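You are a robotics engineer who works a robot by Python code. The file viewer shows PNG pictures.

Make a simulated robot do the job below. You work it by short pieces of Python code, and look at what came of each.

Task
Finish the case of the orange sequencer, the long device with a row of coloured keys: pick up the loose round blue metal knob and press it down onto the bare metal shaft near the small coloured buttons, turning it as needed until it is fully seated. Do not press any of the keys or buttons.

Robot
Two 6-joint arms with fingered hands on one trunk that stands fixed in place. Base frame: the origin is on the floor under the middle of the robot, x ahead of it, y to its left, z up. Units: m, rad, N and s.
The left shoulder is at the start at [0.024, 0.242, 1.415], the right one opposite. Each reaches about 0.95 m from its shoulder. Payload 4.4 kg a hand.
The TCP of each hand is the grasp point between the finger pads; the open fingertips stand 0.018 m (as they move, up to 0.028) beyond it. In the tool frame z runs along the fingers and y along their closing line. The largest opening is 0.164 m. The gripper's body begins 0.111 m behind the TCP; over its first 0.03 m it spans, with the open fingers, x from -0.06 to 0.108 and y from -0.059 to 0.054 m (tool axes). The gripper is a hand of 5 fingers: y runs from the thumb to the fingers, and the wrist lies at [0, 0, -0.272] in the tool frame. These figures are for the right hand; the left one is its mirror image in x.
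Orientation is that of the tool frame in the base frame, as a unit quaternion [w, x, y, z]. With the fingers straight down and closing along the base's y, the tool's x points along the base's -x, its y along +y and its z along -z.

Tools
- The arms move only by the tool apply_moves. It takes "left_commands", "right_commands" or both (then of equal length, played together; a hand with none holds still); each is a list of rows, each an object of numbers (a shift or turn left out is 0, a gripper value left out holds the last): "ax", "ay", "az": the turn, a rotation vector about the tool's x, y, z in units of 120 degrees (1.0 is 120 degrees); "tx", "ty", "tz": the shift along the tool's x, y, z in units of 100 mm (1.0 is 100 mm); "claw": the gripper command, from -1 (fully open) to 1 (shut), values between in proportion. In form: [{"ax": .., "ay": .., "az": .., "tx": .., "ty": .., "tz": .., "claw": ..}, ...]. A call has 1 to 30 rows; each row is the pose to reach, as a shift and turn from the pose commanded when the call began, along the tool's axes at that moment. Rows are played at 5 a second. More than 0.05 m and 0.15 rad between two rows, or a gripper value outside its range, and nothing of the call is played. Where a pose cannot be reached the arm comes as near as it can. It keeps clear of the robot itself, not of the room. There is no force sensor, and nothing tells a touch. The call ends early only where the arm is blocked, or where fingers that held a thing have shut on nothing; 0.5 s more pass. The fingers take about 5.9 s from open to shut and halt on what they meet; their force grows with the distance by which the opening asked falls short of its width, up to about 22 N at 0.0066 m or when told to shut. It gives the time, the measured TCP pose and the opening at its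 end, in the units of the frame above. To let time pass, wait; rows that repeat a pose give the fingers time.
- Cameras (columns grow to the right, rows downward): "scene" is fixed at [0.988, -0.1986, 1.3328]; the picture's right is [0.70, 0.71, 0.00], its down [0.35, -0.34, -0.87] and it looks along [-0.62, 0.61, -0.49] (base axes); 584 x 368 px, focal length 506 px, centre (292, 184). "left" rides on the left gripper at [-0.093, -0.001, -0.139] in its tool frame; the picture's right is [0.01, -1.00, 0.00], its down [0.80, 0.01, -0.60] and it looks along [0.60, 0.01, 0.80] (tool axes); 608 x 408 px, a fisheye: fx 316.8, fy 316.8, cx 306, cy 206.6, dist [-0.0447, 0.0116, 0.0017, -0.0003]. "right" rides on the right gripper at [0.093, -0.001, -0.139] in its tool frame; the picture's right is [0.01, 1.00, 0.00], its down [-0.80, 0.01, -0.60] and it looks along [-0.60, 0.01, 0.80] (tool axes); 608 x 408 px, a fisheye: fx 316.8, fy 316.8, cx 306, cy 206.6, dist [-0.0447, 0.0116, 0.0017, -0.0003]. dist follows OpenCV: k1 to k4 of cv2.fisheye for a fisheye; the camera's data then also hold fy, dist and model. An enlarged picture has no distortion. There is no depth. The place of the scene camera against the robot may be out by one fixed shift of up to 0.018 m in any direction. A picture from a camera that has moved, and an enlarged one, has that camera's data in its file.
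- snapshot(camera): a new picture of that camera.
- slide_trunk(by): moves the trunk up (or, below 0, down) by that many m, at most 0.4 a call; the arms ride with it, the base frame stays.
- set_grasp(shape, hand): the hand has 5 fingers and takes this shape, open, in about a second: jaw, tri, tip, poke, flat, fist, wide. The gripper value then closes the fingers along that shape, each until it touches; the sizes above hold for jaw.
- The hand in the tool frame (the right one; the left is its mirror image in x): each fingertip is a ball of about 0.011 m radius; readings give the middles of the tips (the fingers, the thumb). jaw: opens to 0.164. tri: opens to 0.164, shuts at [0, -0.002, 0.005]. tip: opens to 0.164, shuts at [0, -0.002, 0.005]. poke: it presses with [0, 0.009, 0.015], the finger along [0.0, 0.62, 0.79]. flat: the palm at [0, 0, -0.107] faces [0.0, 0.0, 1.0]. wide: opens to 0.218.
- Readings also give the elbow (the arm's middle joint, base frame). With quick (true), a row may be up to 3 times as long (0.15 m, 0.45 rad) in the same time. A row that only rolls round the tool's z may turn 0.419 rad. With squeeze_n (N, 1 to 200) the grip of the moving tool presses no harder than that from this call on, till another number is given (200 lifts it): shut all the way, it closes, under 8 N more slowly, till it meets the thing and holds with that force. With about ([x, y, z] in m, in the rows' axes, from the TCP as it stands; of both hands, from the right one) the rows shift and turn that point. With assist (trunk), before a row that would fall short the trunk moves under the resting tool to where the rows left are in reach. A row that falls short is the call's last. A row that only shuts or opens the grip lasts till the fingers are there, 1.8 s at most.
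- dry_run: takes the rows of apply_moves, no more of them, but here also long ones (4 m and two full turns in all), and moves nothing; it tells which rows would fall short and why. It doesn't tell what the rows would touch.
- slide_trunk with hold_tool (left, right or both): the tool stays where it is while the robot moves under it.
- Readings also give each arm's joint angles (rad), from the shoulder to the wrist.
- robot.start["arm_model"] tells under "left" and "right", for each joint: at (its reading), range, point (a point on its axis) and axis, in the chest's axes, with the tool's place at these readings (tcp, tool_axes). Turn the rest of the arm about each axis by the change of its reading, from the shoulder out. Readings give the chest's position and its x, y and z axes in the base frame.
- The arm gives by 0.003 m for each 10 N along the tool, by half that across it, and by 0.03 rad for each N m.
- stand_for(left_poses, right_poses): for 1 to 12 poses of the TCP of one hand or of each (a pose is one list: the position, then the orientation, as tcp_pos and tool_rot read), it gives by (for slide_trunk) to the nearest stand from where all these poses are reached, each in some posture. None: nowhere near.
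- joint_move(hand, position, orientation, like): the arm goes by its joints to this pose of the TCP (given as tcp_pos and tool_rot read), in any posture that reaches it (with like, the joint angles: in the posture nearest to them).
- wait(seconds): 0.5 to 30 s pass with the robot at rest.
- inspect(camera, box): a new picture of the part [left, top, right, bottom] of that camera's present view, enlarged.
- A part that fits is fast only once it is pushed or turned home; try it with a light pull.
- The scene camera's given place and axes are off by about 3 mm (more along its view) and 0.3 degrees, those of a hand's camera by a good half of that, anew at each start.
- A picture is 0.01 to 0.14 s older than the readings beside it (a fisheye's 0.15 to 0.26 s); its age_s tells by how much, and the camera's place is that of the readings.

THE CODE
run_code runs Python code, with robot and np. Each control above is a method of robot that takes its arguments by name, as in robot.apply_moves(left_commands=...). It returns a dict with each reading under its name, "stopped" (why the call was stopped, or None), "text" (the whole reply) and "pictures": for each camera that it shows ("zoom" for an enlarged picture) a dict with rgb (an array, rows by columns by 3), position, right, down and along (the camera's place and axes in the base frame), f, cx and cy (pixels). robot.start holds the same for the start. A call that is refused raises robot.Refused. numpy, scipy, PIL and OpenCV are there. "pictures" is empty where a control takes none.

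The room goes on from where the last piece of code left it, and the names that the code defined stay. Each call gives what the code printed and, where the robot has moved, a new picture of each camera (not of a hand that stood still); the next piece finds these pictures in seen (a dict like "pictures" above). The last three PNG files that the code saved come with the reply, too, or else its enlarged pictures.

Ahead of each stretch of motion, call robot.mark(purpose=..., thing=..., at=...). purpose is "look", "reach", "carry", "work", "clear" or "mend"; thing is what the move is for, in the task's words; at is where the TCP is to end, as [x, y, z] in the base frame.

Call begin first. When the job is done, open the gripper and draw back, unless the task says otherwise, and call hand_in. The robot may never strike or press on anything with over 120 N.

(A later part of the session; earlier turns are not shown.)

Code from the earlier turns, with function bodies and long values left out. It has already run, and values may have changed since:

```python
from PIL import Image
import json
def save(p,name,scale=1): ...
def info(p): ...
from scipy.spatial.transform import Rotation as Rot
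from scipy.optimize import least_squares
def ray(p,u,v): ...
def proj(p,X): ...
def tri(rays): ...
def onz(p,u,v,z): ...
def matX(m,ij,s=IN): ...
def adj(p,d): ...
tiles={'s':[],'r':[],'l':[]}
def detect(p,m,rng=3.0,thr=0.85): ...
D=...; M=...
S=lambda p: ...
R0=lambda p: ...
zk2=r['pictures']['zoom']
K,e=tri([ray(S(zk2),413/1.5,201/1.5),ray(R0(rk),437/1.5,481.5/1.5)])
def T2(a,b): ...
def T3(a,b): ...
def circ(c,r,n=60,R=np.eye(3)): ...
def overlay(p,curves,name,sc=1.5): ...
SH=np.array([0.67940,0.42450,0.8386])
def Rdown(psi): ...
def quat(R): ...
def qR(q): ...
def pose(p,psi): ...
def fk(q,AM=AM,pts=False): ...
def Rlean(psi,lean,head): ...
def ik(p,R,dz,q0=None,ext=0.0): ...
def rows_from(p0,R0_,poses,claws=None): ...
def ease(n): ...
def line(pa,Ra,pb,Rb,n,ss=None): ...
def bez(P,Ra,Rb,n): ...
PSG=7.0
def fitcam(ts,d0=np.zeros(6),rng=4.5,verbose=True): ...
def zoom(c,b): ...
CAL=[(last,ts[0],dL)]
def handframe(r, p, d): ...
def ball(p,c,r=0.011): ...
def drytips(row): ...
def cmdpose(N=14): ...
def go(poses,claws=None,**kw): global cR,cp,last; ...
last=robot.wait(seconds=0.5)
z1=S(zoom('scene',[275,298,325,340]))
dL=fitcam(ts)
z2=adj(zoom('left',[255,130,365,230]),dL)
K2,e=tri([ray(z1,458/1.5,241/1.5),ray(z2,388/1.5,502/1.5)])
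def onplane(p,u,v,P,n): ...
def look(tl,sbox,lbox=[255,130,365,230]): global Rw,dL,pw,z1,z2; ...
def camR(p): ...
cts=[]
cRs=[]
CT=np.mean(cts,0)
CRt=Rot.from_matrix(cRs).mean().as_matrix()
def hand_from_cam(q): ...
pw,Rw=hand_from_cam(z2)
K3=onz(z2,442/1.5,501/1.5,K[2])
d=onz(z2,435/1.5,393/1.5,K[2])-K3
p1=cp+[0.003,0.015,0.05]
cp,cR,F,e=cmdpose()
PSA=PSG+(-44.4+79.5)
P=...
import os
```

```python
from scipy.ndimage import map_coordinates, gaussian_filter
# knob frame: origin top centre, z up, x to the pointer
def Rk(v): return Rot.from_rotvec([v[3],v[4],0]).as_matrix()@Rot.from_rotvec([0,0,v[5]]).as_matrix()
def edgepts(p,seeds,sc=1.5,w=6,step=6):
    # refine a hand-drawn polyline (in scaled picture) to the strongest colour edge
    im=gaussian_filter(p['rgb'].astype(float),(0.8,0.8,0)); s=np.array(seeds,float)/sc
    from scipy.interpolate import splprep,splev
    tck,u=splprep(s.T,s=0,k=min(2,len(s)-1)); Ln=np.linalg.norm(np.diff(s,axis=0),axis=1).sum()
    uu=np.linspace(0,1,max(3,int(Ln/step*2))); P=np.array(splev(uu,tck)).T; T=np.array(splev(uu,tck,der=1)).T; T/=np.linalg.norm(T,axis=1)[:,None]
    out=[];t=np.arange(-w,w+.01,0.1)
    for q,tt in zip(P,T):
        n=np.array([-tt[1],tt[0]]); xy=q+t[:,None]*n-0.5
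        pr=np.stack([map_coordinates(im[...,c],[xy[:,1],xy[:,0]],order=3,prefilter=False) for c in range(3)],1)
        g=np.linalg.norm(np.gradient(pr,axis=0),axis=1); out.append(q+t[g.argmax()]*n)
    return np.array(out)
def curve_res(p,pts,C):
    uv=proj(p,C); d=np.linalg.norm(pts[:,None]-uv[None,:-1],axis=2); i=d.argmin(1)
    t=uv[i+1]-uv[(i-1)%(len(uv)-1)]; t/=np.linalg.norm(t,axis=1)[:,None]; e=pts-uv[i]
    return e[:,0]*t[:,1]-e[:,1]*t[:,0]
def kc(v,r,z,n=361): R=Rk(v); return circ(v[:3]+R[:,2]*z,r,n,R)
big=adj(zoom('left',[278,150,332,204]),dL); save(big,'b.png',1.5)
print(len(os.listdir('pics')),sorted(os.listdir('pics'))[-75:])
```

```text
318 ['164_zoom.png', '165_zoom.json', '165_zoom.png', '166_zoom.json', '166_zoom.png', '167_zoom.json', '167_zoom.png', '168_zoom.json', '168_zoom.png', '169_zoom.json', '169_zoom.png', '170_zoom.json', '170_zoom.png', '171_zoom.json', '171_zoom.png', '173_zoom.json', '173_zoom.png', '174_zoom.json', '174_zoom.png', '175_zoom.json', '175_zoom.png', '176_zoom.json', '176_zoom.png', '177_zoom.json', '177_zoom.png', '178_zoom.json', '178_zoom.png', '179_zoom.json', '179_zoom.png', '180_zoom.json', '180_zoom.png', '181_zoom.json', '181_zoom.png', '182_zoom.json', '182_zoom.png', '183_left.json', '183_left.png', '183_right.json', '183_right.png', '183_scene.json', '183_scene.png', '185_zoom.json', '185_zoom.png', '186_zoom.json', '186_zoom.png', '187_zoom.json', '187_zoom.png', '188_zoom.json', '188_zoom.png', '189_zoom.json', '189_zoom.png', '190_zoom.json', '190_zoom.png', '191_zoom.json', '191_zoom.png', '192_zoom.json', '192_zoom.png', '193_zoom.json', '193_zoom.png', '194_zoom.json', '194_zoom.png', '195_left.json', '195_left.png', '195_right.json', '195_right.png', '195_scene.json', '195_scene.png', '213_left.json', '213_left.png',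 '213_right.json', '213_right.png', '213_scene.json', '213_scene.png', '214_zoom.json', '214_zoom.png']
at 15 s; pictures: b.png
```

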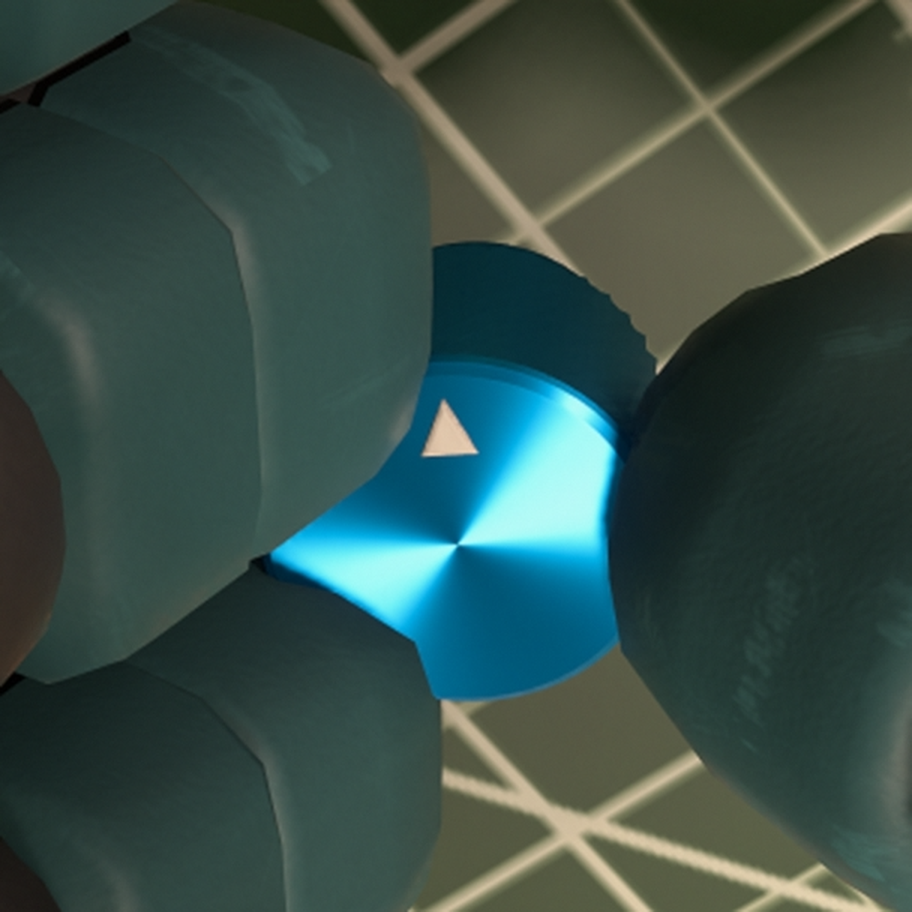

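```python
def loadpic(n):
    p=json.load(open(f'pics/{n}.json')); p['rgb']=np.array(Image.open(f'pics/{n}.png').convert('RGB')); return p
c=[f[:-5] for f in sorted(os.listdir('pics')) if f.endswith('zoom.json') and abs(json.load(open('pics/'+f))['f']-z2['f'])<0.2]; print(c)
up=adj(loadpic(c[2]),CAL[2][2])
E_bot=edgepts(up,[(262,342),(300,305),(345,284),(388,278),(440,288),(490,322),(515,355)])
E_top=edgepts(up,[(262,424),(310,383),(388,365),(455,379),(505,412)],w=3)
E_far=edgepts(up,[(250,540),(290,590),(340,612),(388,618),(440,611),(495,582),(530,535)],w=4)
def f(x):
    v=np.r_[x[0],x[1],K[2],0,0,0]
    return np.r_[3*(proj(up,v[:3])[0]-np.array([388,502])/1.5),curve_res(up,E_bot,kc(v,x[2],x[3])),curve_res(up,E_top,kc(v,x[4],x[5])),curve_res(up,E_far,kc(v,x[6],x[7]))]
s=least_squares(f,[K2[0],K2[1],0.01,-0.0125,0.01,-0.0007,0.01,-0.0007],x_scale=0.001,loss='soft_l1'); print(s.x,np.std(s.fun)); KM=s.x[2:]
v=np.r_[s.x[:2],K[2],0,0,0]
overlay(up,[kc(v,*KM[0:2]),kc(v,*KM[2:4]),kc(v,*KM[4:6])],'a.png')
def fitknob(p,cen,tip,bot,top,far,v0,extra=None):
    Eb,Et,Ef=edgepts(p,bot),edgepts(p,top,w=2.5),edgepts(p,far,w=4)
    def f(v):
        R=Rk(v)
        o=np.r_[3*(proj(p,v[:3])[0]-np.array(cen)/1.5),2*(proj(p,v[:3]+R[:,0]*0.00824)[0]-np.array(tip)/1.5),curve_res(p,Eb,kc(v,*KM[0:2])),curve_res(p,Et,kc(v,*KM[2:4])),curve_res(p,Ef,kc(v,*KM[4:6]))]
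        return o if extra is None else np.r_[o,extra(v)]
    s=least_squares(f,v0,x_scale=[.001]*3+[.05]*3,loss='soft_l1',f_scale=0.5); print('rms px',np.std(s.fun)); return s.x
pw,Rw=hand_from_cam(big)
v=fitknob(big,(459,545),(443,399),[(437,247),(475,241),(530,251),(580,275),(620,309),(650,353)],[(432,361),(480,361),(540,375),(590,399),(622,428)],[(445,699),(480,701),(540,689),(590,664),(616,644)],np.r_[pw,0,0,-1.35])
def report(v):
    R=Rk(v); print('knob top',np.round(v[:3],4),'axis',np.round(R[:,2],3),'pointer',np.degrees(np.arctan2(R[1,0],R[0,0])).round(1),'| tool pos',np.round(Rw.T@(v[:3]-pw)*1000,2),'axis',np.round(Rw.T@R[:,2],3),'ptr',np.round(Rw.T@R[:,0],3))
report(v); overlay(big,[kc(v,*KM[0:2]),kc(v,*KM[2:4]),kc(v,*KM[4:6])],'b.png'); overlay(z1,[kc(v,*KM[0:2]),kc(v,*KM[2:4])],'c.png')
```

```text
['156_zoom', '159_zoom', '169_zoom', '182_zoom', '194_zoom']
[ 6.32005645e-01  1.77434503e-01  9.84323187e-03 -1.24158435e-02
  1.02233515e-02 -1.08109256e-04  9.56717727e-03 -1.22073285e-04] 0.9037493910244714
rms px 1.2016618667935726
knob top [0.6332 0.1787 0.8456] axis [0.029 0.012 1.   ] pointer -76.5 | tool pos [-2.82  0.62  0.51] axis [ 0.01   0.032 -0.999] ptr [-0.995  0.095 -0.007]
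at 15 s; pictures: a.png, b.png, c.png
```

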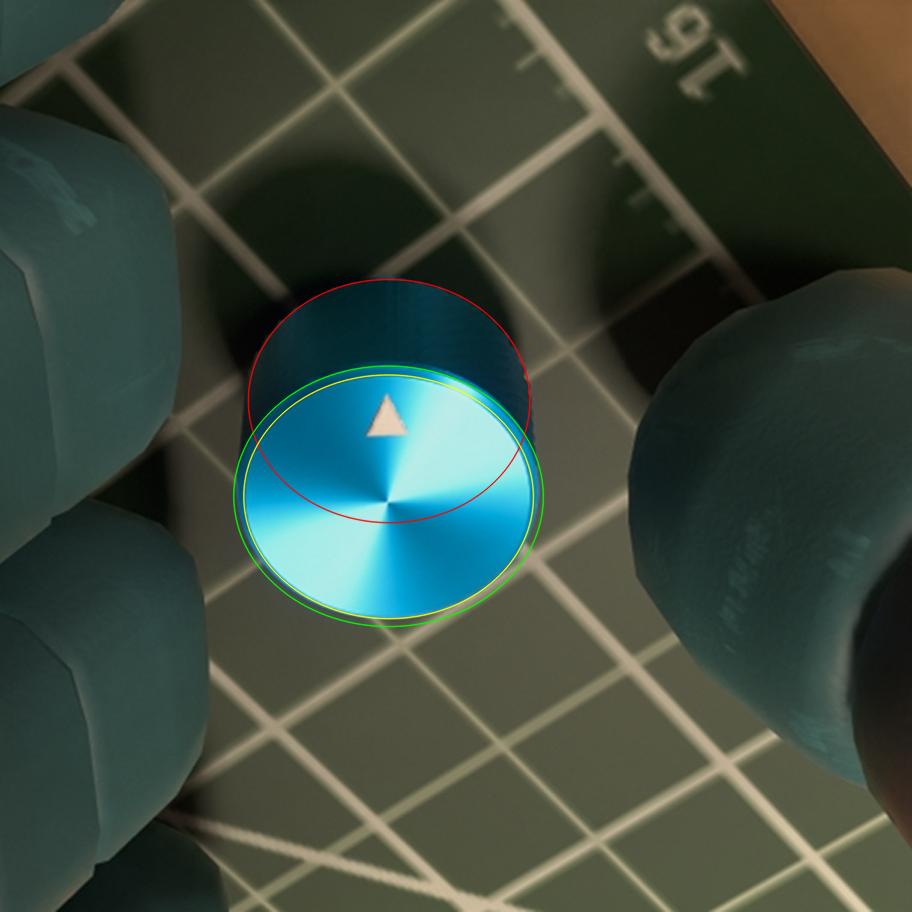

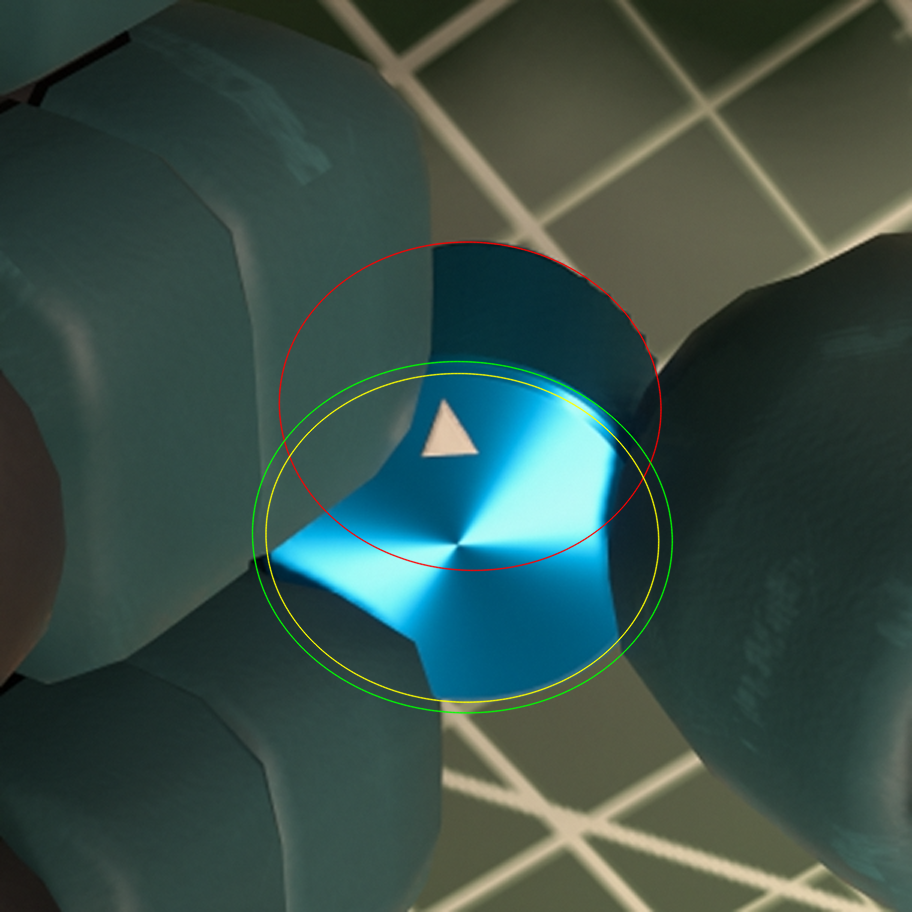

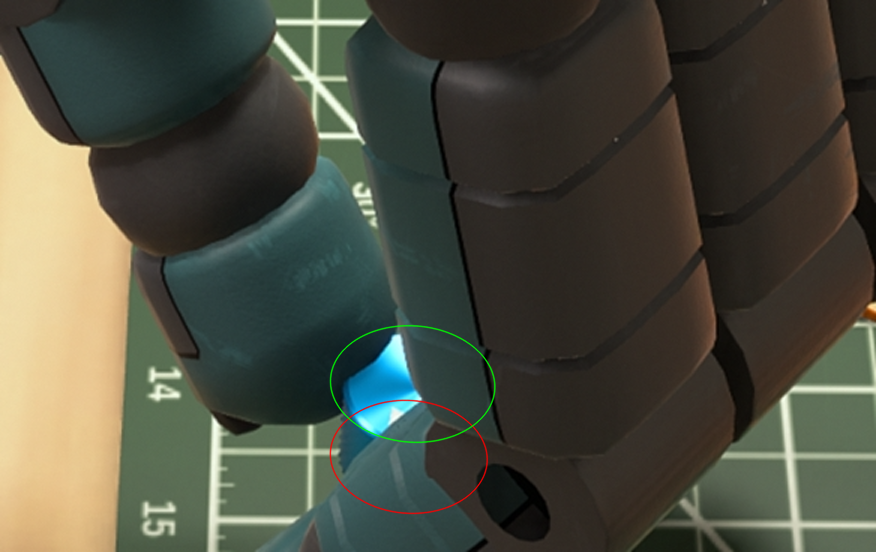

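```python
def Rhand(ax_t,ptr_t,heading):
    a=np.array(ax_t,float);a/=np.linalg.norm(a);p=np.array(ptr_t,float);p-=a*(a@p);p/=np.linalg.norm(p)
    Rtk=np.c_[p,np.cross(a,p),a]
    return Rot.from_rotvec([0,0,np.radians(heading)]).as_matrix()@Rtk.T
RA=Rhand([0.005,0.045,-1],[-0.995,0.095,0],-44.4)
tgt=SH+[0,0,0.0163+0.010]-np.array([0.0005,0.001,-0.0015])-RA@[0,0.0006,0.0023]
P=bez([cp,[0.665,0.21,0.875],[0.675,0.37,0.905],tgt],cR,RA,15)
d=robot.dry_run(left_commands=rows_from(cp,cR,P)); print(d['text'],tgt)
if d['text'].startswith('every'):
    robot.mark(purpose='carry',thing='blue metal knob',at=[float(x) for x in tgt])
    go(P)
    z1=S(zoom('scene',[405,218,453,258])); save(z1,'a.png',1.5)
```

```text
every row is in reach
left fingertips at the last pose, as now bent (base frame): [[0.715, 0.398, 0.862], [0.697, 0.42, 0.862], [0.679, 0.442, 0.862], [0.66, 0.464, 0.862], [0.662, 0.409, 0.865]] [0.67837014 0.42303816 0.86867067]
stopped None t 18.3 cmd [0.6784 0.423  0.8687] tcp [0.6778, 0.4243, 0.869] rot err deg [-0.04  0.04  0.06] gap 0.009
[[-0.0423, 0.0114, 0.0073], [-0.0138, 0.0121, 0.0072], [0.0136, 0.0117, 0.0071], [0.0425, 0.0111, 0.0062], [0.0004, -0.0221, 0.003]] [0.977, 0.555, 0.0, 0.855, 0.431, -1.813, 0.613]
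at 18 s; pictures: scene, left, a.png
```

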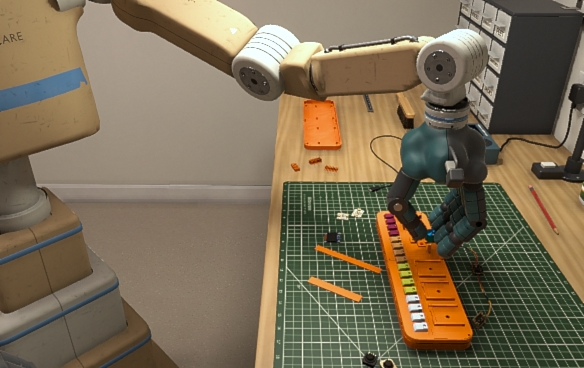

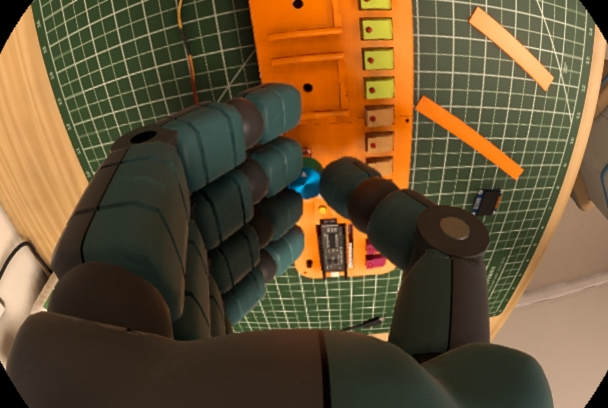

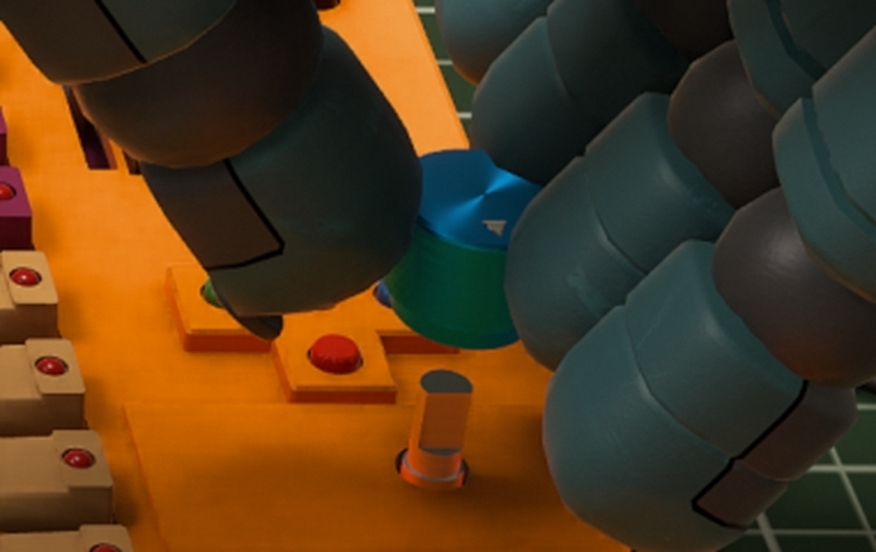

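```python
TL2=[(130,10,70),(190,10,70),(410,10,70),(480,80,70),(420,140,70),(500,130,70),(225,275,55),(330,275,55),(510,190,50)]
look(TL2,[417,226,445,256],[278,140,334,204])
save(z1,'a.png',2.5); print(z1['rgb'].shape)
```

```text
pts 48 rms mm 0.035118831846675524 [ -1.26  -2.59  -0.16  -2.58   5.63 -11.96]
hand in world [0.6767 0.422  0.869 ] [ 0.0251  0.0293 -0.9993]
(368, 584, 3)
at 18 s; pictures: b.png, a.png
```

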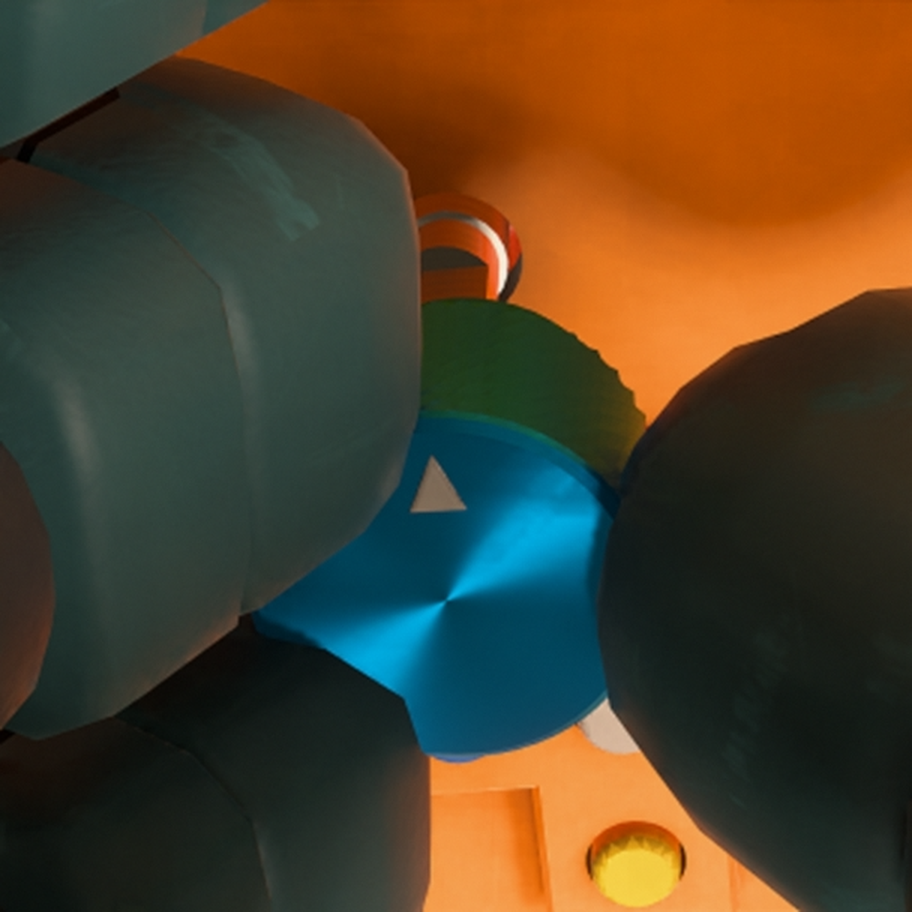

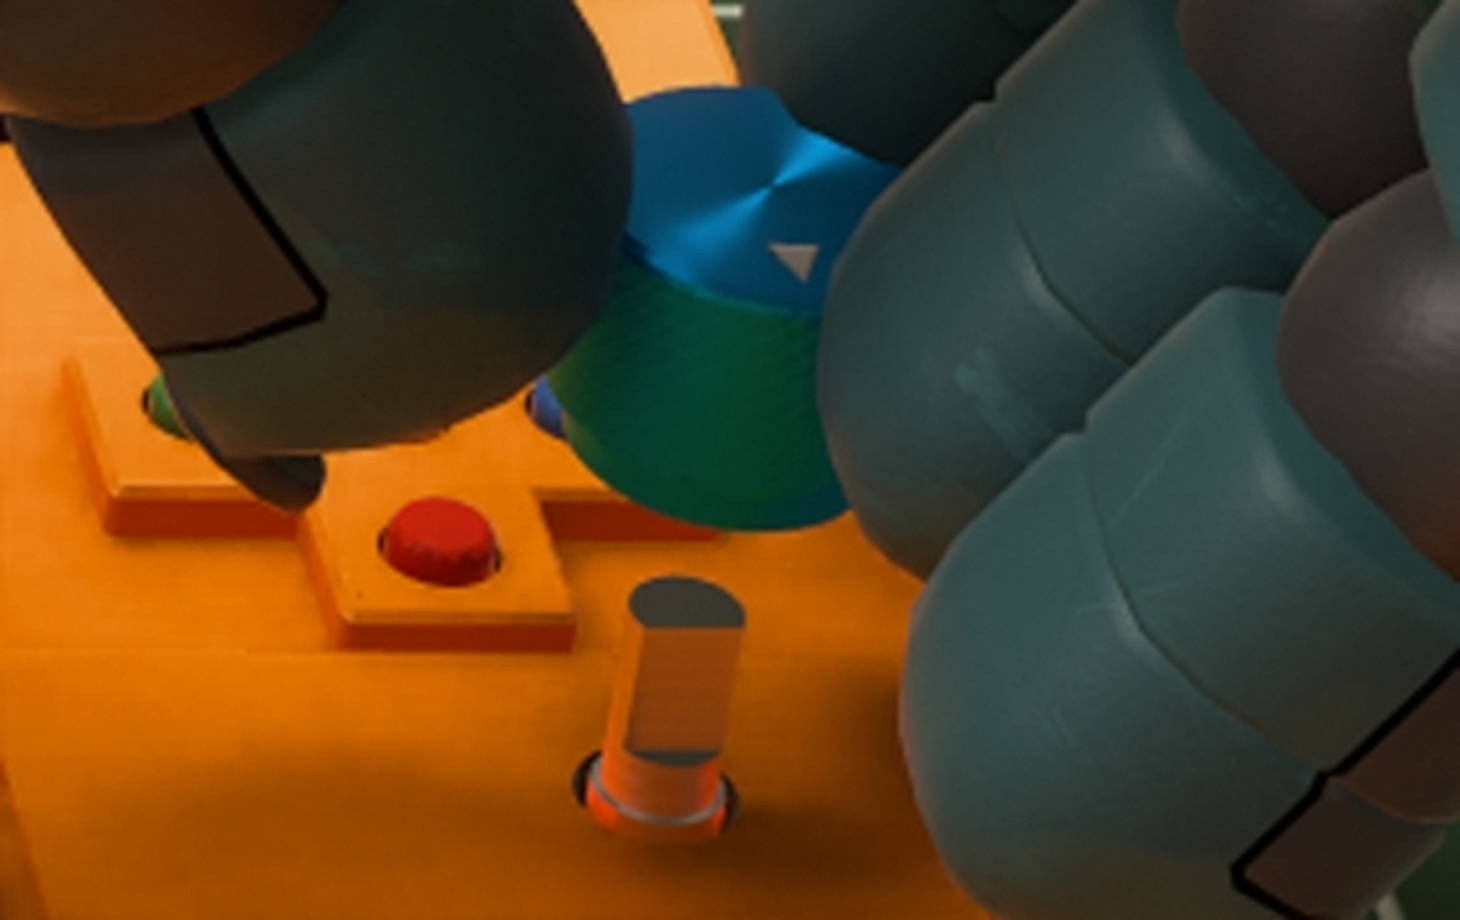

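```python
last=robot.wait(seconds=0.5); print(last['left_tcp_pos'])
dL=np.array([0,2,-1,1.5,1.8,-0.8])/1000
look(TL2,[417,226,445,256],[278,140,334,204]); save(z1,'a.png',2.5)
pw,Rw=hand_from_cam(z2); print(pw,pw-cp,np.degrees(Rot.from_matrix(Rw@cR.T).as_rotvec()))
```

```text
[0.6779, 0.4241, 0.8689]
pts 48 rms mm 0.03218015540926044 [-0.79  1.16 -1.18 -0.17  1.9  -0.06]
hand in world [0.6768 0.4252 0.8678] [ 0.0285  0.0321 -0.9991]
[0.67825022 0.42549734 0.86764288] [-0.00011992  0.00245918 -0.0010278 ] [ 0.01456737  0.09014805 -0.00299048]
at 19 s; pictures: scene, b.png, a.png
```

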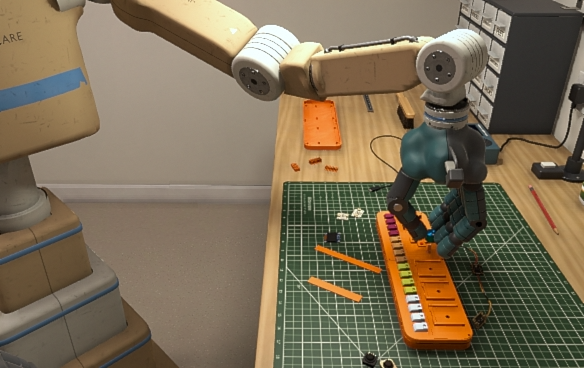

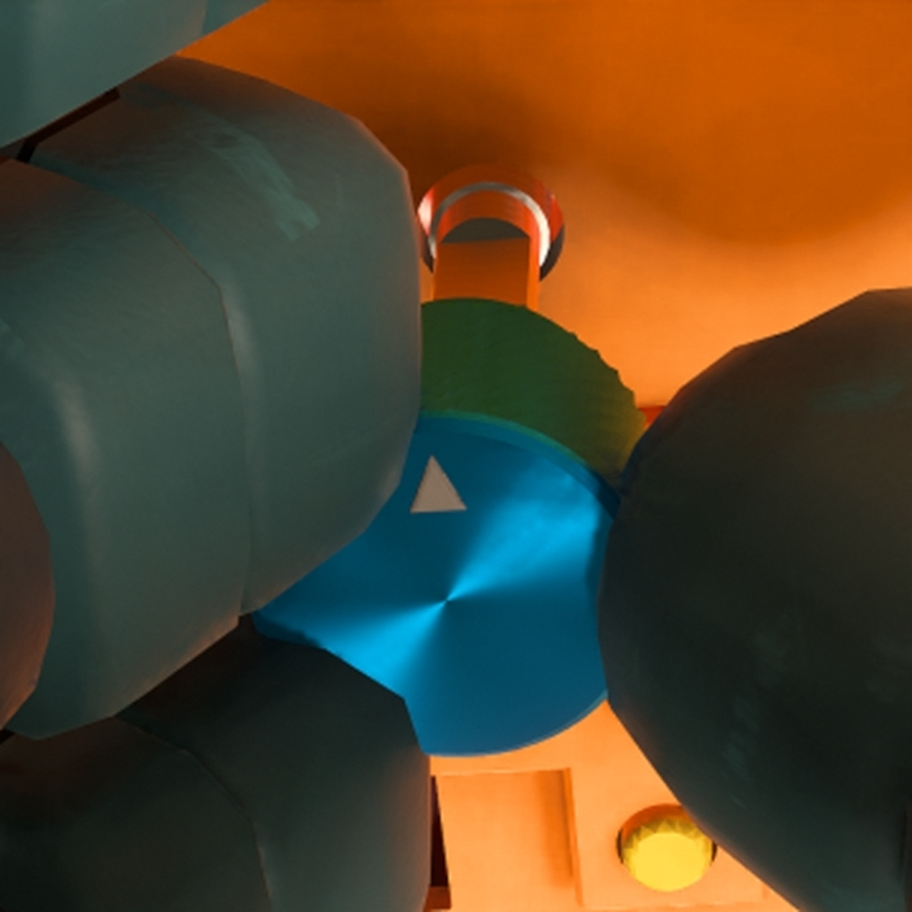

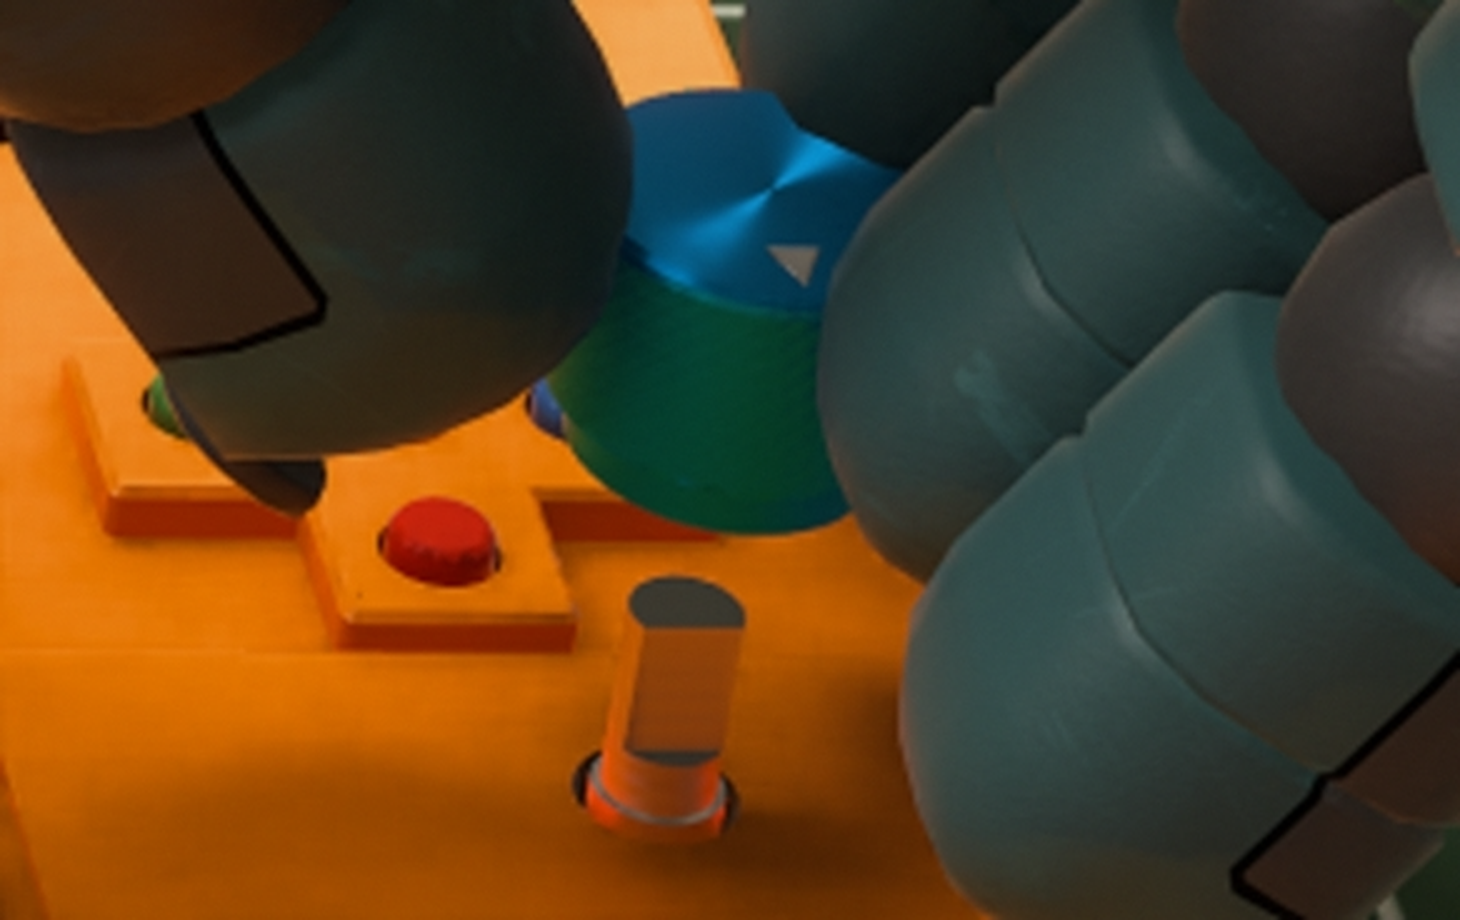

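```python
zk_=S(zk2)
Es=edgepts(zk_,[(325,458),(365,475),(412,481),(460,475),(500,455)],w=3)
Ef=edgepts(zk_,[(275,160),(330,113),(412,95),(490,112),(550,160)],w=3)
s=least_squares(lambda x:np.r_[curve_res(zk_,Es,circ([K[0],K[1],M[2]],x[0],361)),curve_res(zk_,Ef,circ(K-[0,0,0.0002],x[1],361))],[0.008,0.0095],x_scale=.001,loss='soft_l1'); print(s.x,np.std(s.fun),K[2]-M[2]); RSK,RFAR=s.x; HK=K[2]-M[2]
def scene_extra(z1,cen,tip,skirt,far,sc=2.5):
    A=edgepts(z1,skirt,sc=sc,w=3); B=edgepts(z1,far,sc=sc,w=3)
    return lambda v: np.r_[3*(proj(z1,v[:3])[0]-np.array(cen)/sc),2*(proj(z1,v[:3]+Rk(v)[:,0]*0.00824)[0]-np.array(tip)/sc),curve_res(z1,A,kc(v,RSK,-HK)),curve_res(z1,B,kc(v,RFAR,-0.0002))]*1.5
print(tri([ray(z1,773/2.5,190/2.5),ray(z2,447/1.5,600/1.5)]),tri([ray(z1,806/2.5,288/2.5),ray(z2,432/1.5,455/1.5)]))
ex=scene_extra(z1,(773,190),(806,288),[(660,508),(710,528),(770,535),(820,527),(845,517)],[(632,104),(680,91),(730,89)])
LK=((447,600),(432,455),[(425,302),(465,297),(520,305),(570,332),(610,368),(640,410)],[(424,417),(470,417),(528,431),(577,455),(608,483)],[(435,754),(470,755),(530,743),(578,719),(603,699)])
v=fitknob(z2,*LK,np.r_[pw,0,0,-0.78],ex); report(v)
print('bottom',v[:3]-Rk(v)[:,2]*HK-SH)
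cs=[kc(v,*KM[0:2]),kc(v,RSK,-HK),kc(v,*KM[4:6]),circ(SH-[0,0,0.0078],0.003),circ(SH,0.003)]
overlay(z1,cs,'a.png',2.5);overlay(z2,cs,'b.png')
```

```text
[0.00796784 0.00957077] 0.8693745697426395 0.016334317433552736
(array([0.6803304 , 0.42446659, 0.86595293]), [2.0863999651349298e-05, 2.0863999651157892e-05]) (array([0.6859001 , 0.41882679, 0.86539885]), [1.726668035711002e-05, 1.7266680357189874e-05])
rms px 1.5316510992237438
knob top [0.6802 0.4242 0.8661] axis [ 0.006 -0.006  1.   ] pointer -44.4 | tool pos [-2.29  0.62  1.55] axis [-0.002  0.044 -0.999] ptr [-0.995  0.095  0.006]
bottom [ 0.00075107 -0.00020253  0.011173  ]
at 19 s; pictures: a.png, b.png
```

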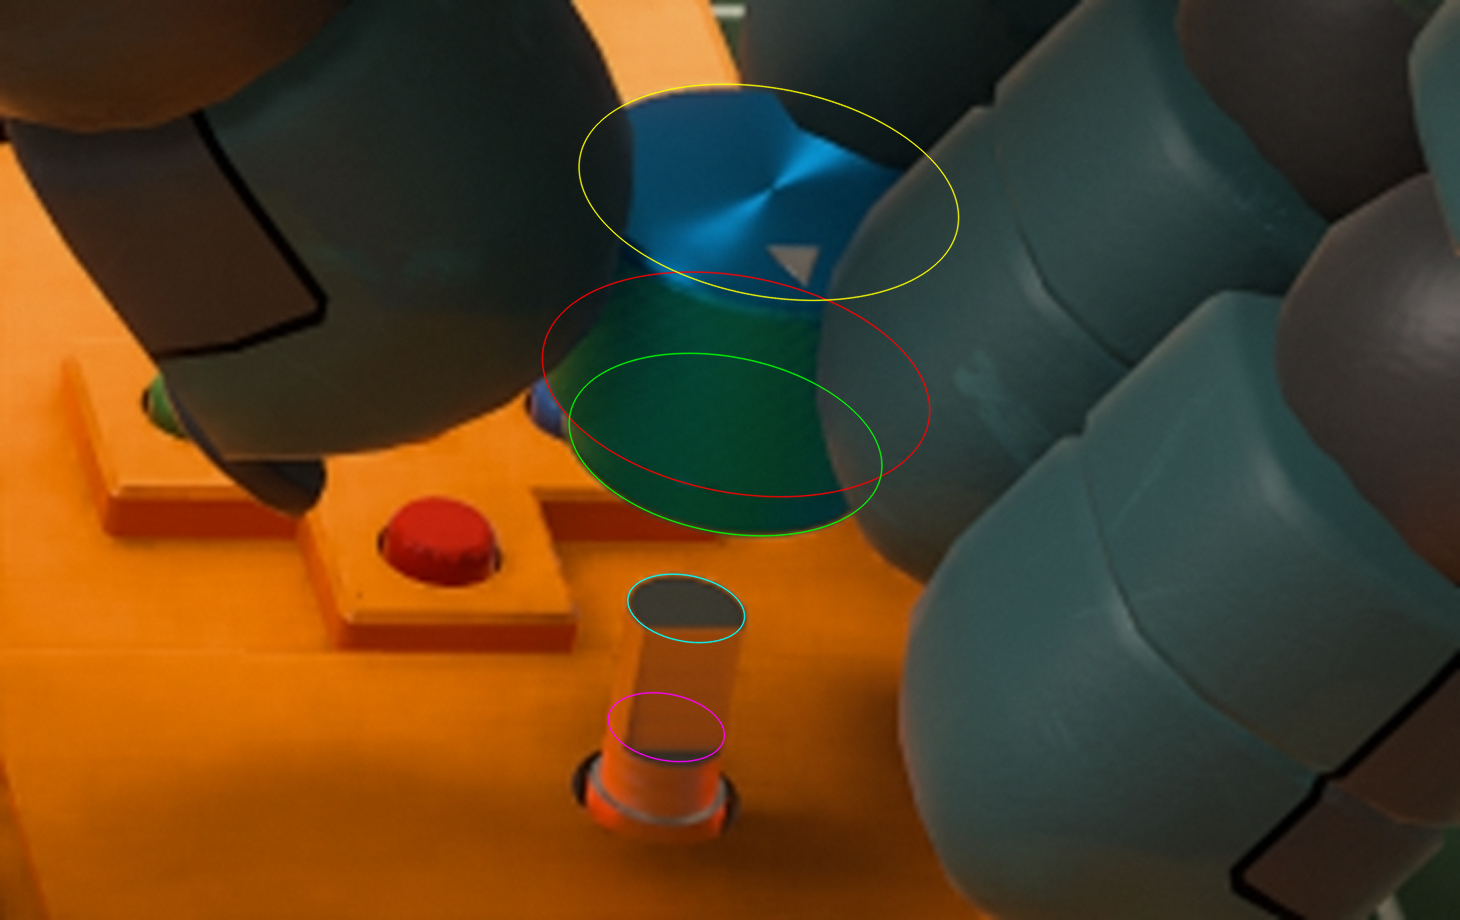

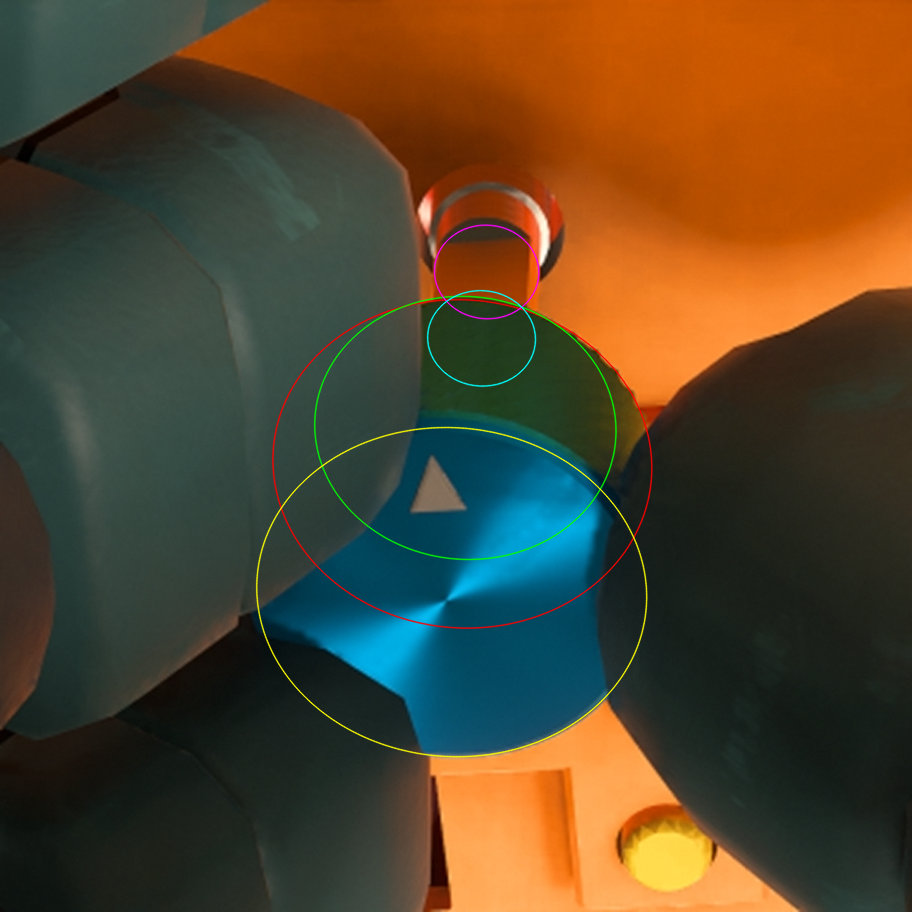

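```python
SH=np.array([0.67958,0.42432,0.8387])
KT=Rw.T@(np.array([0.68028,0.42435,0.8660])-pw); KR=Rw.T@Rk(v)
def state():
    global pw,Rw
    look(TL2,[415,229,445,259],[278,140,334,204]); save(z1,'a.png',2.5)
    pw,Rw=hand_from_cam(z2); top=pw+Rw@KT; R=Rw@KR
    print('hand',np.round(pw,4),'hand-cmd mm',np.round((pw-cp)*1000,2),'rot',np.round(np.degrees(Rot.from_matrix(Rw@cR.T).as_rotvec()),2))
    print('if rigid: knob bottom - shaft top mm',np.round((top-R[:,2]*HK-SH)*1000,2),'scene px',proj(z1,top)*2.5,'left px',proj(z2,top)*1.5)
tgt=cp+[-0.0006,0.0,-0.0098]
robot.mark(purpose='carry',thing='blue metal knob',at=[float(x) for x in tgt])
go(line(cp,cR,tgt,cR,4,[0.35,0.75,0.97,1.0])); state()
```

```text
stopped None t 20.6 cmd [0.6778 0.423  0.8589] tcp [0.6775, 0.4218, 0.8605] rot err deg [-0.04  0.04  0.16] gap 0.0091
[[-0.0435, 0.0124, 0.0063], [-0.0146, 0.0123, 0.0065], [0.0134, 0.012, 0.0061], [0.0425, 0.0111, 0.0062], [0.0004, -0.0221, 0.003]] [0.965, 0.548, 0.0, 0.855, 0.426, -1.798, 0.613]
pts 46 rms mm 0.032986278880660566 [ 0.2   2.56 -0.62  0.14  1.94 -1.67]
hand in world [0.6776 0.4245 0.86  ] [ 0.0285  0.0323 -0.9991]
hand [0.6775 0.4251 0.8574] hand-cmd mm [-0.32  2.09 -1.46] rot [ 0.02  0.1  -0.02]
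if rigid: knob bottom - shaft top mm [-0.19 -0.24  0.74] scene px [[757.202347   255.48926647]] left px [[448.51906582 599.17717332]]
at 21 s; pictures: scene, left, b.png, a.png
```

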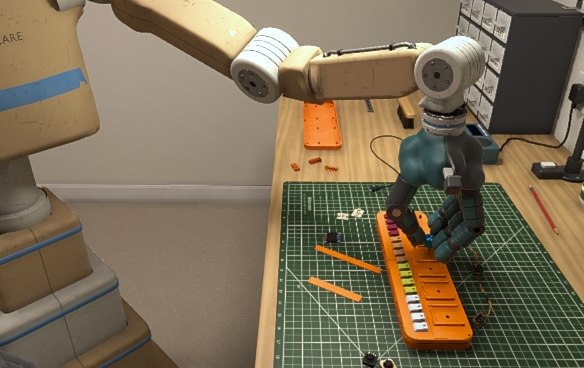

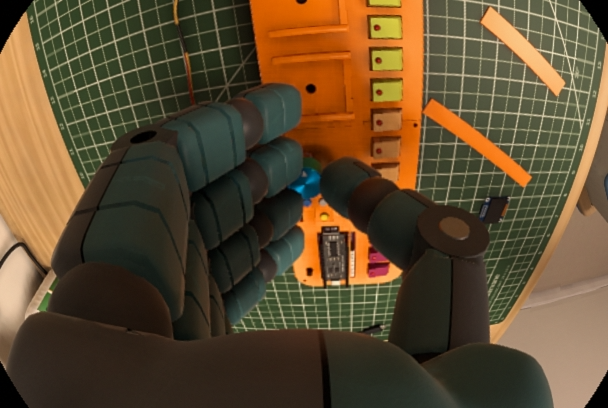

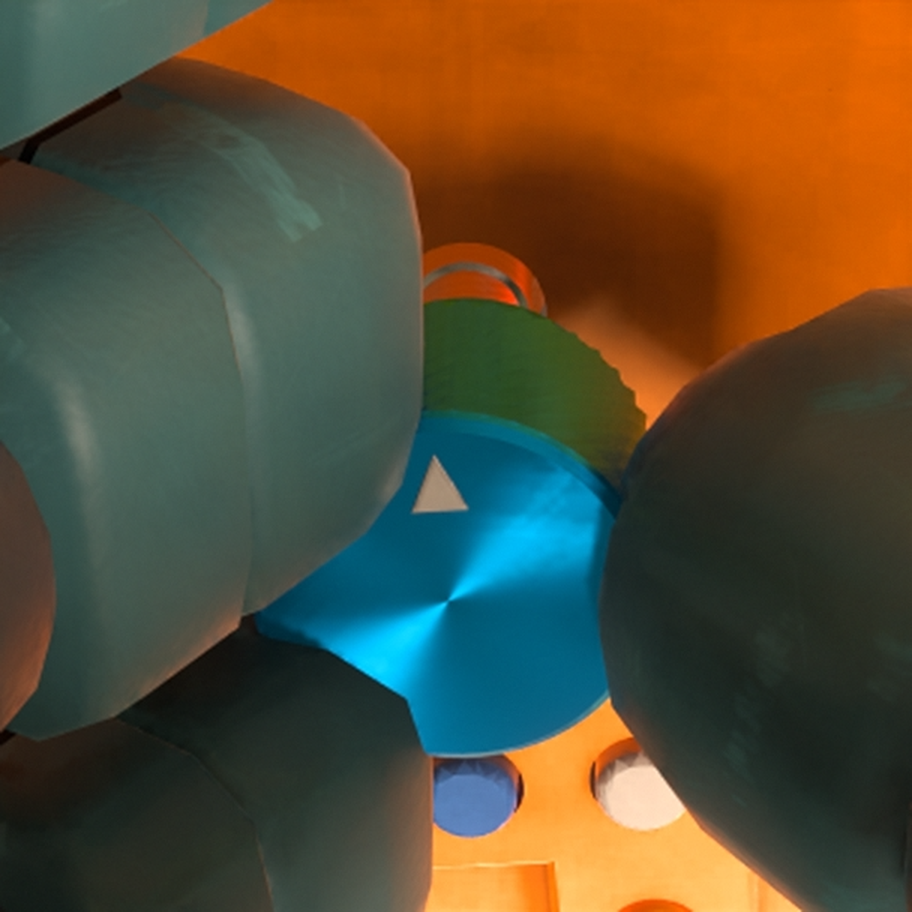

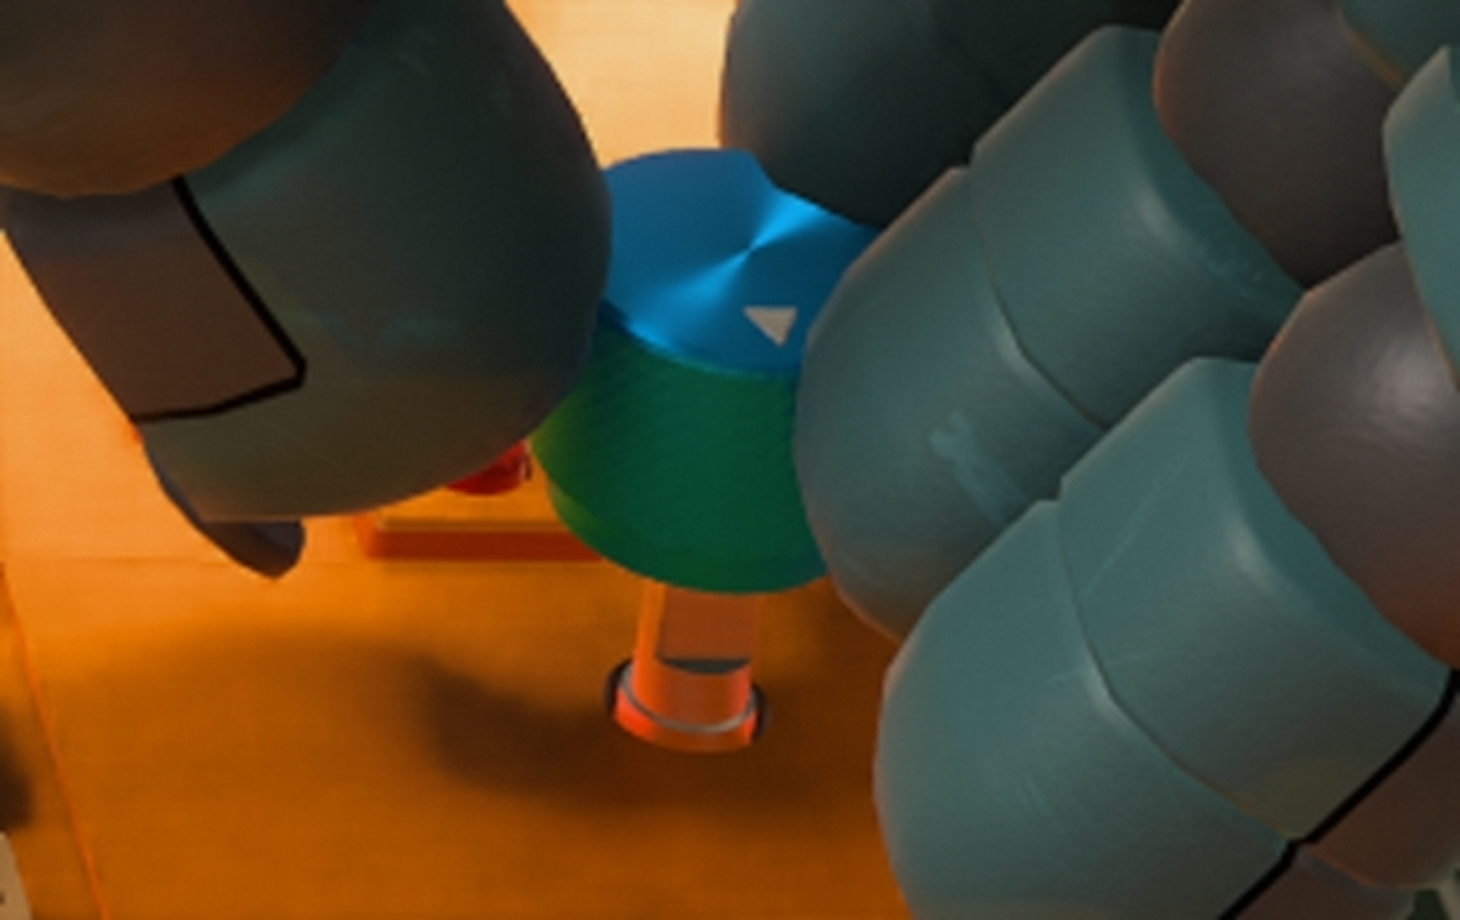

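```python
tgt=cp+[0.00035,0.0003,-0.004]
robot.mark(purpose='work',thing='blue metal knob onto the bare metal shaft',at=[float(tgt[0]),float(tgt[1]),0.847])
go([(cp+[0.00035,0.0003,-z],cR) for z in (0.0006,0.0018,0.003,0.0039,0.004)]); state()
```

```text
stopped None t 21.8 cmd [0.6781 0.4233 0.8549] tcp [0.6769, 0.4234, 0.8581] rot err deg [-0.09 -0.06  0.16] gap 0.0093
[[-0.043, 0.0113, 0.0061], [-0.0139, 0.0113, 0.0061], [0.0142, 0.0111, 0.006], [0.0432, 0.0113, 0.0063], [0.0004, -0.0221, 0.003]] [0.967, 0.548, 0.0, 0.841, 0.424, -1.787, 0.607]
pts 43 rms mm 0.03357499963750027 [ 0.28  2.08 -1.49  0.73  4.01 -3.4 ]
hand in world [0.6769 0.4258 0.8569] [ 0.0283  0.032  -0.9991]
hand [0.6778 0.425  0.8563] hand-cmd mm [-0.34  1.64  1.43] rot [ 0.03  0.04 -0.03]
if rigid: knob bottom - shaft top mm [ 0.16 -0.39 -0.38] scene px [[758.25202429 276.76040997]] left px [[448.55730602 599.46692195]]
at 22 s; pictures: scene, b.png, a.png
```

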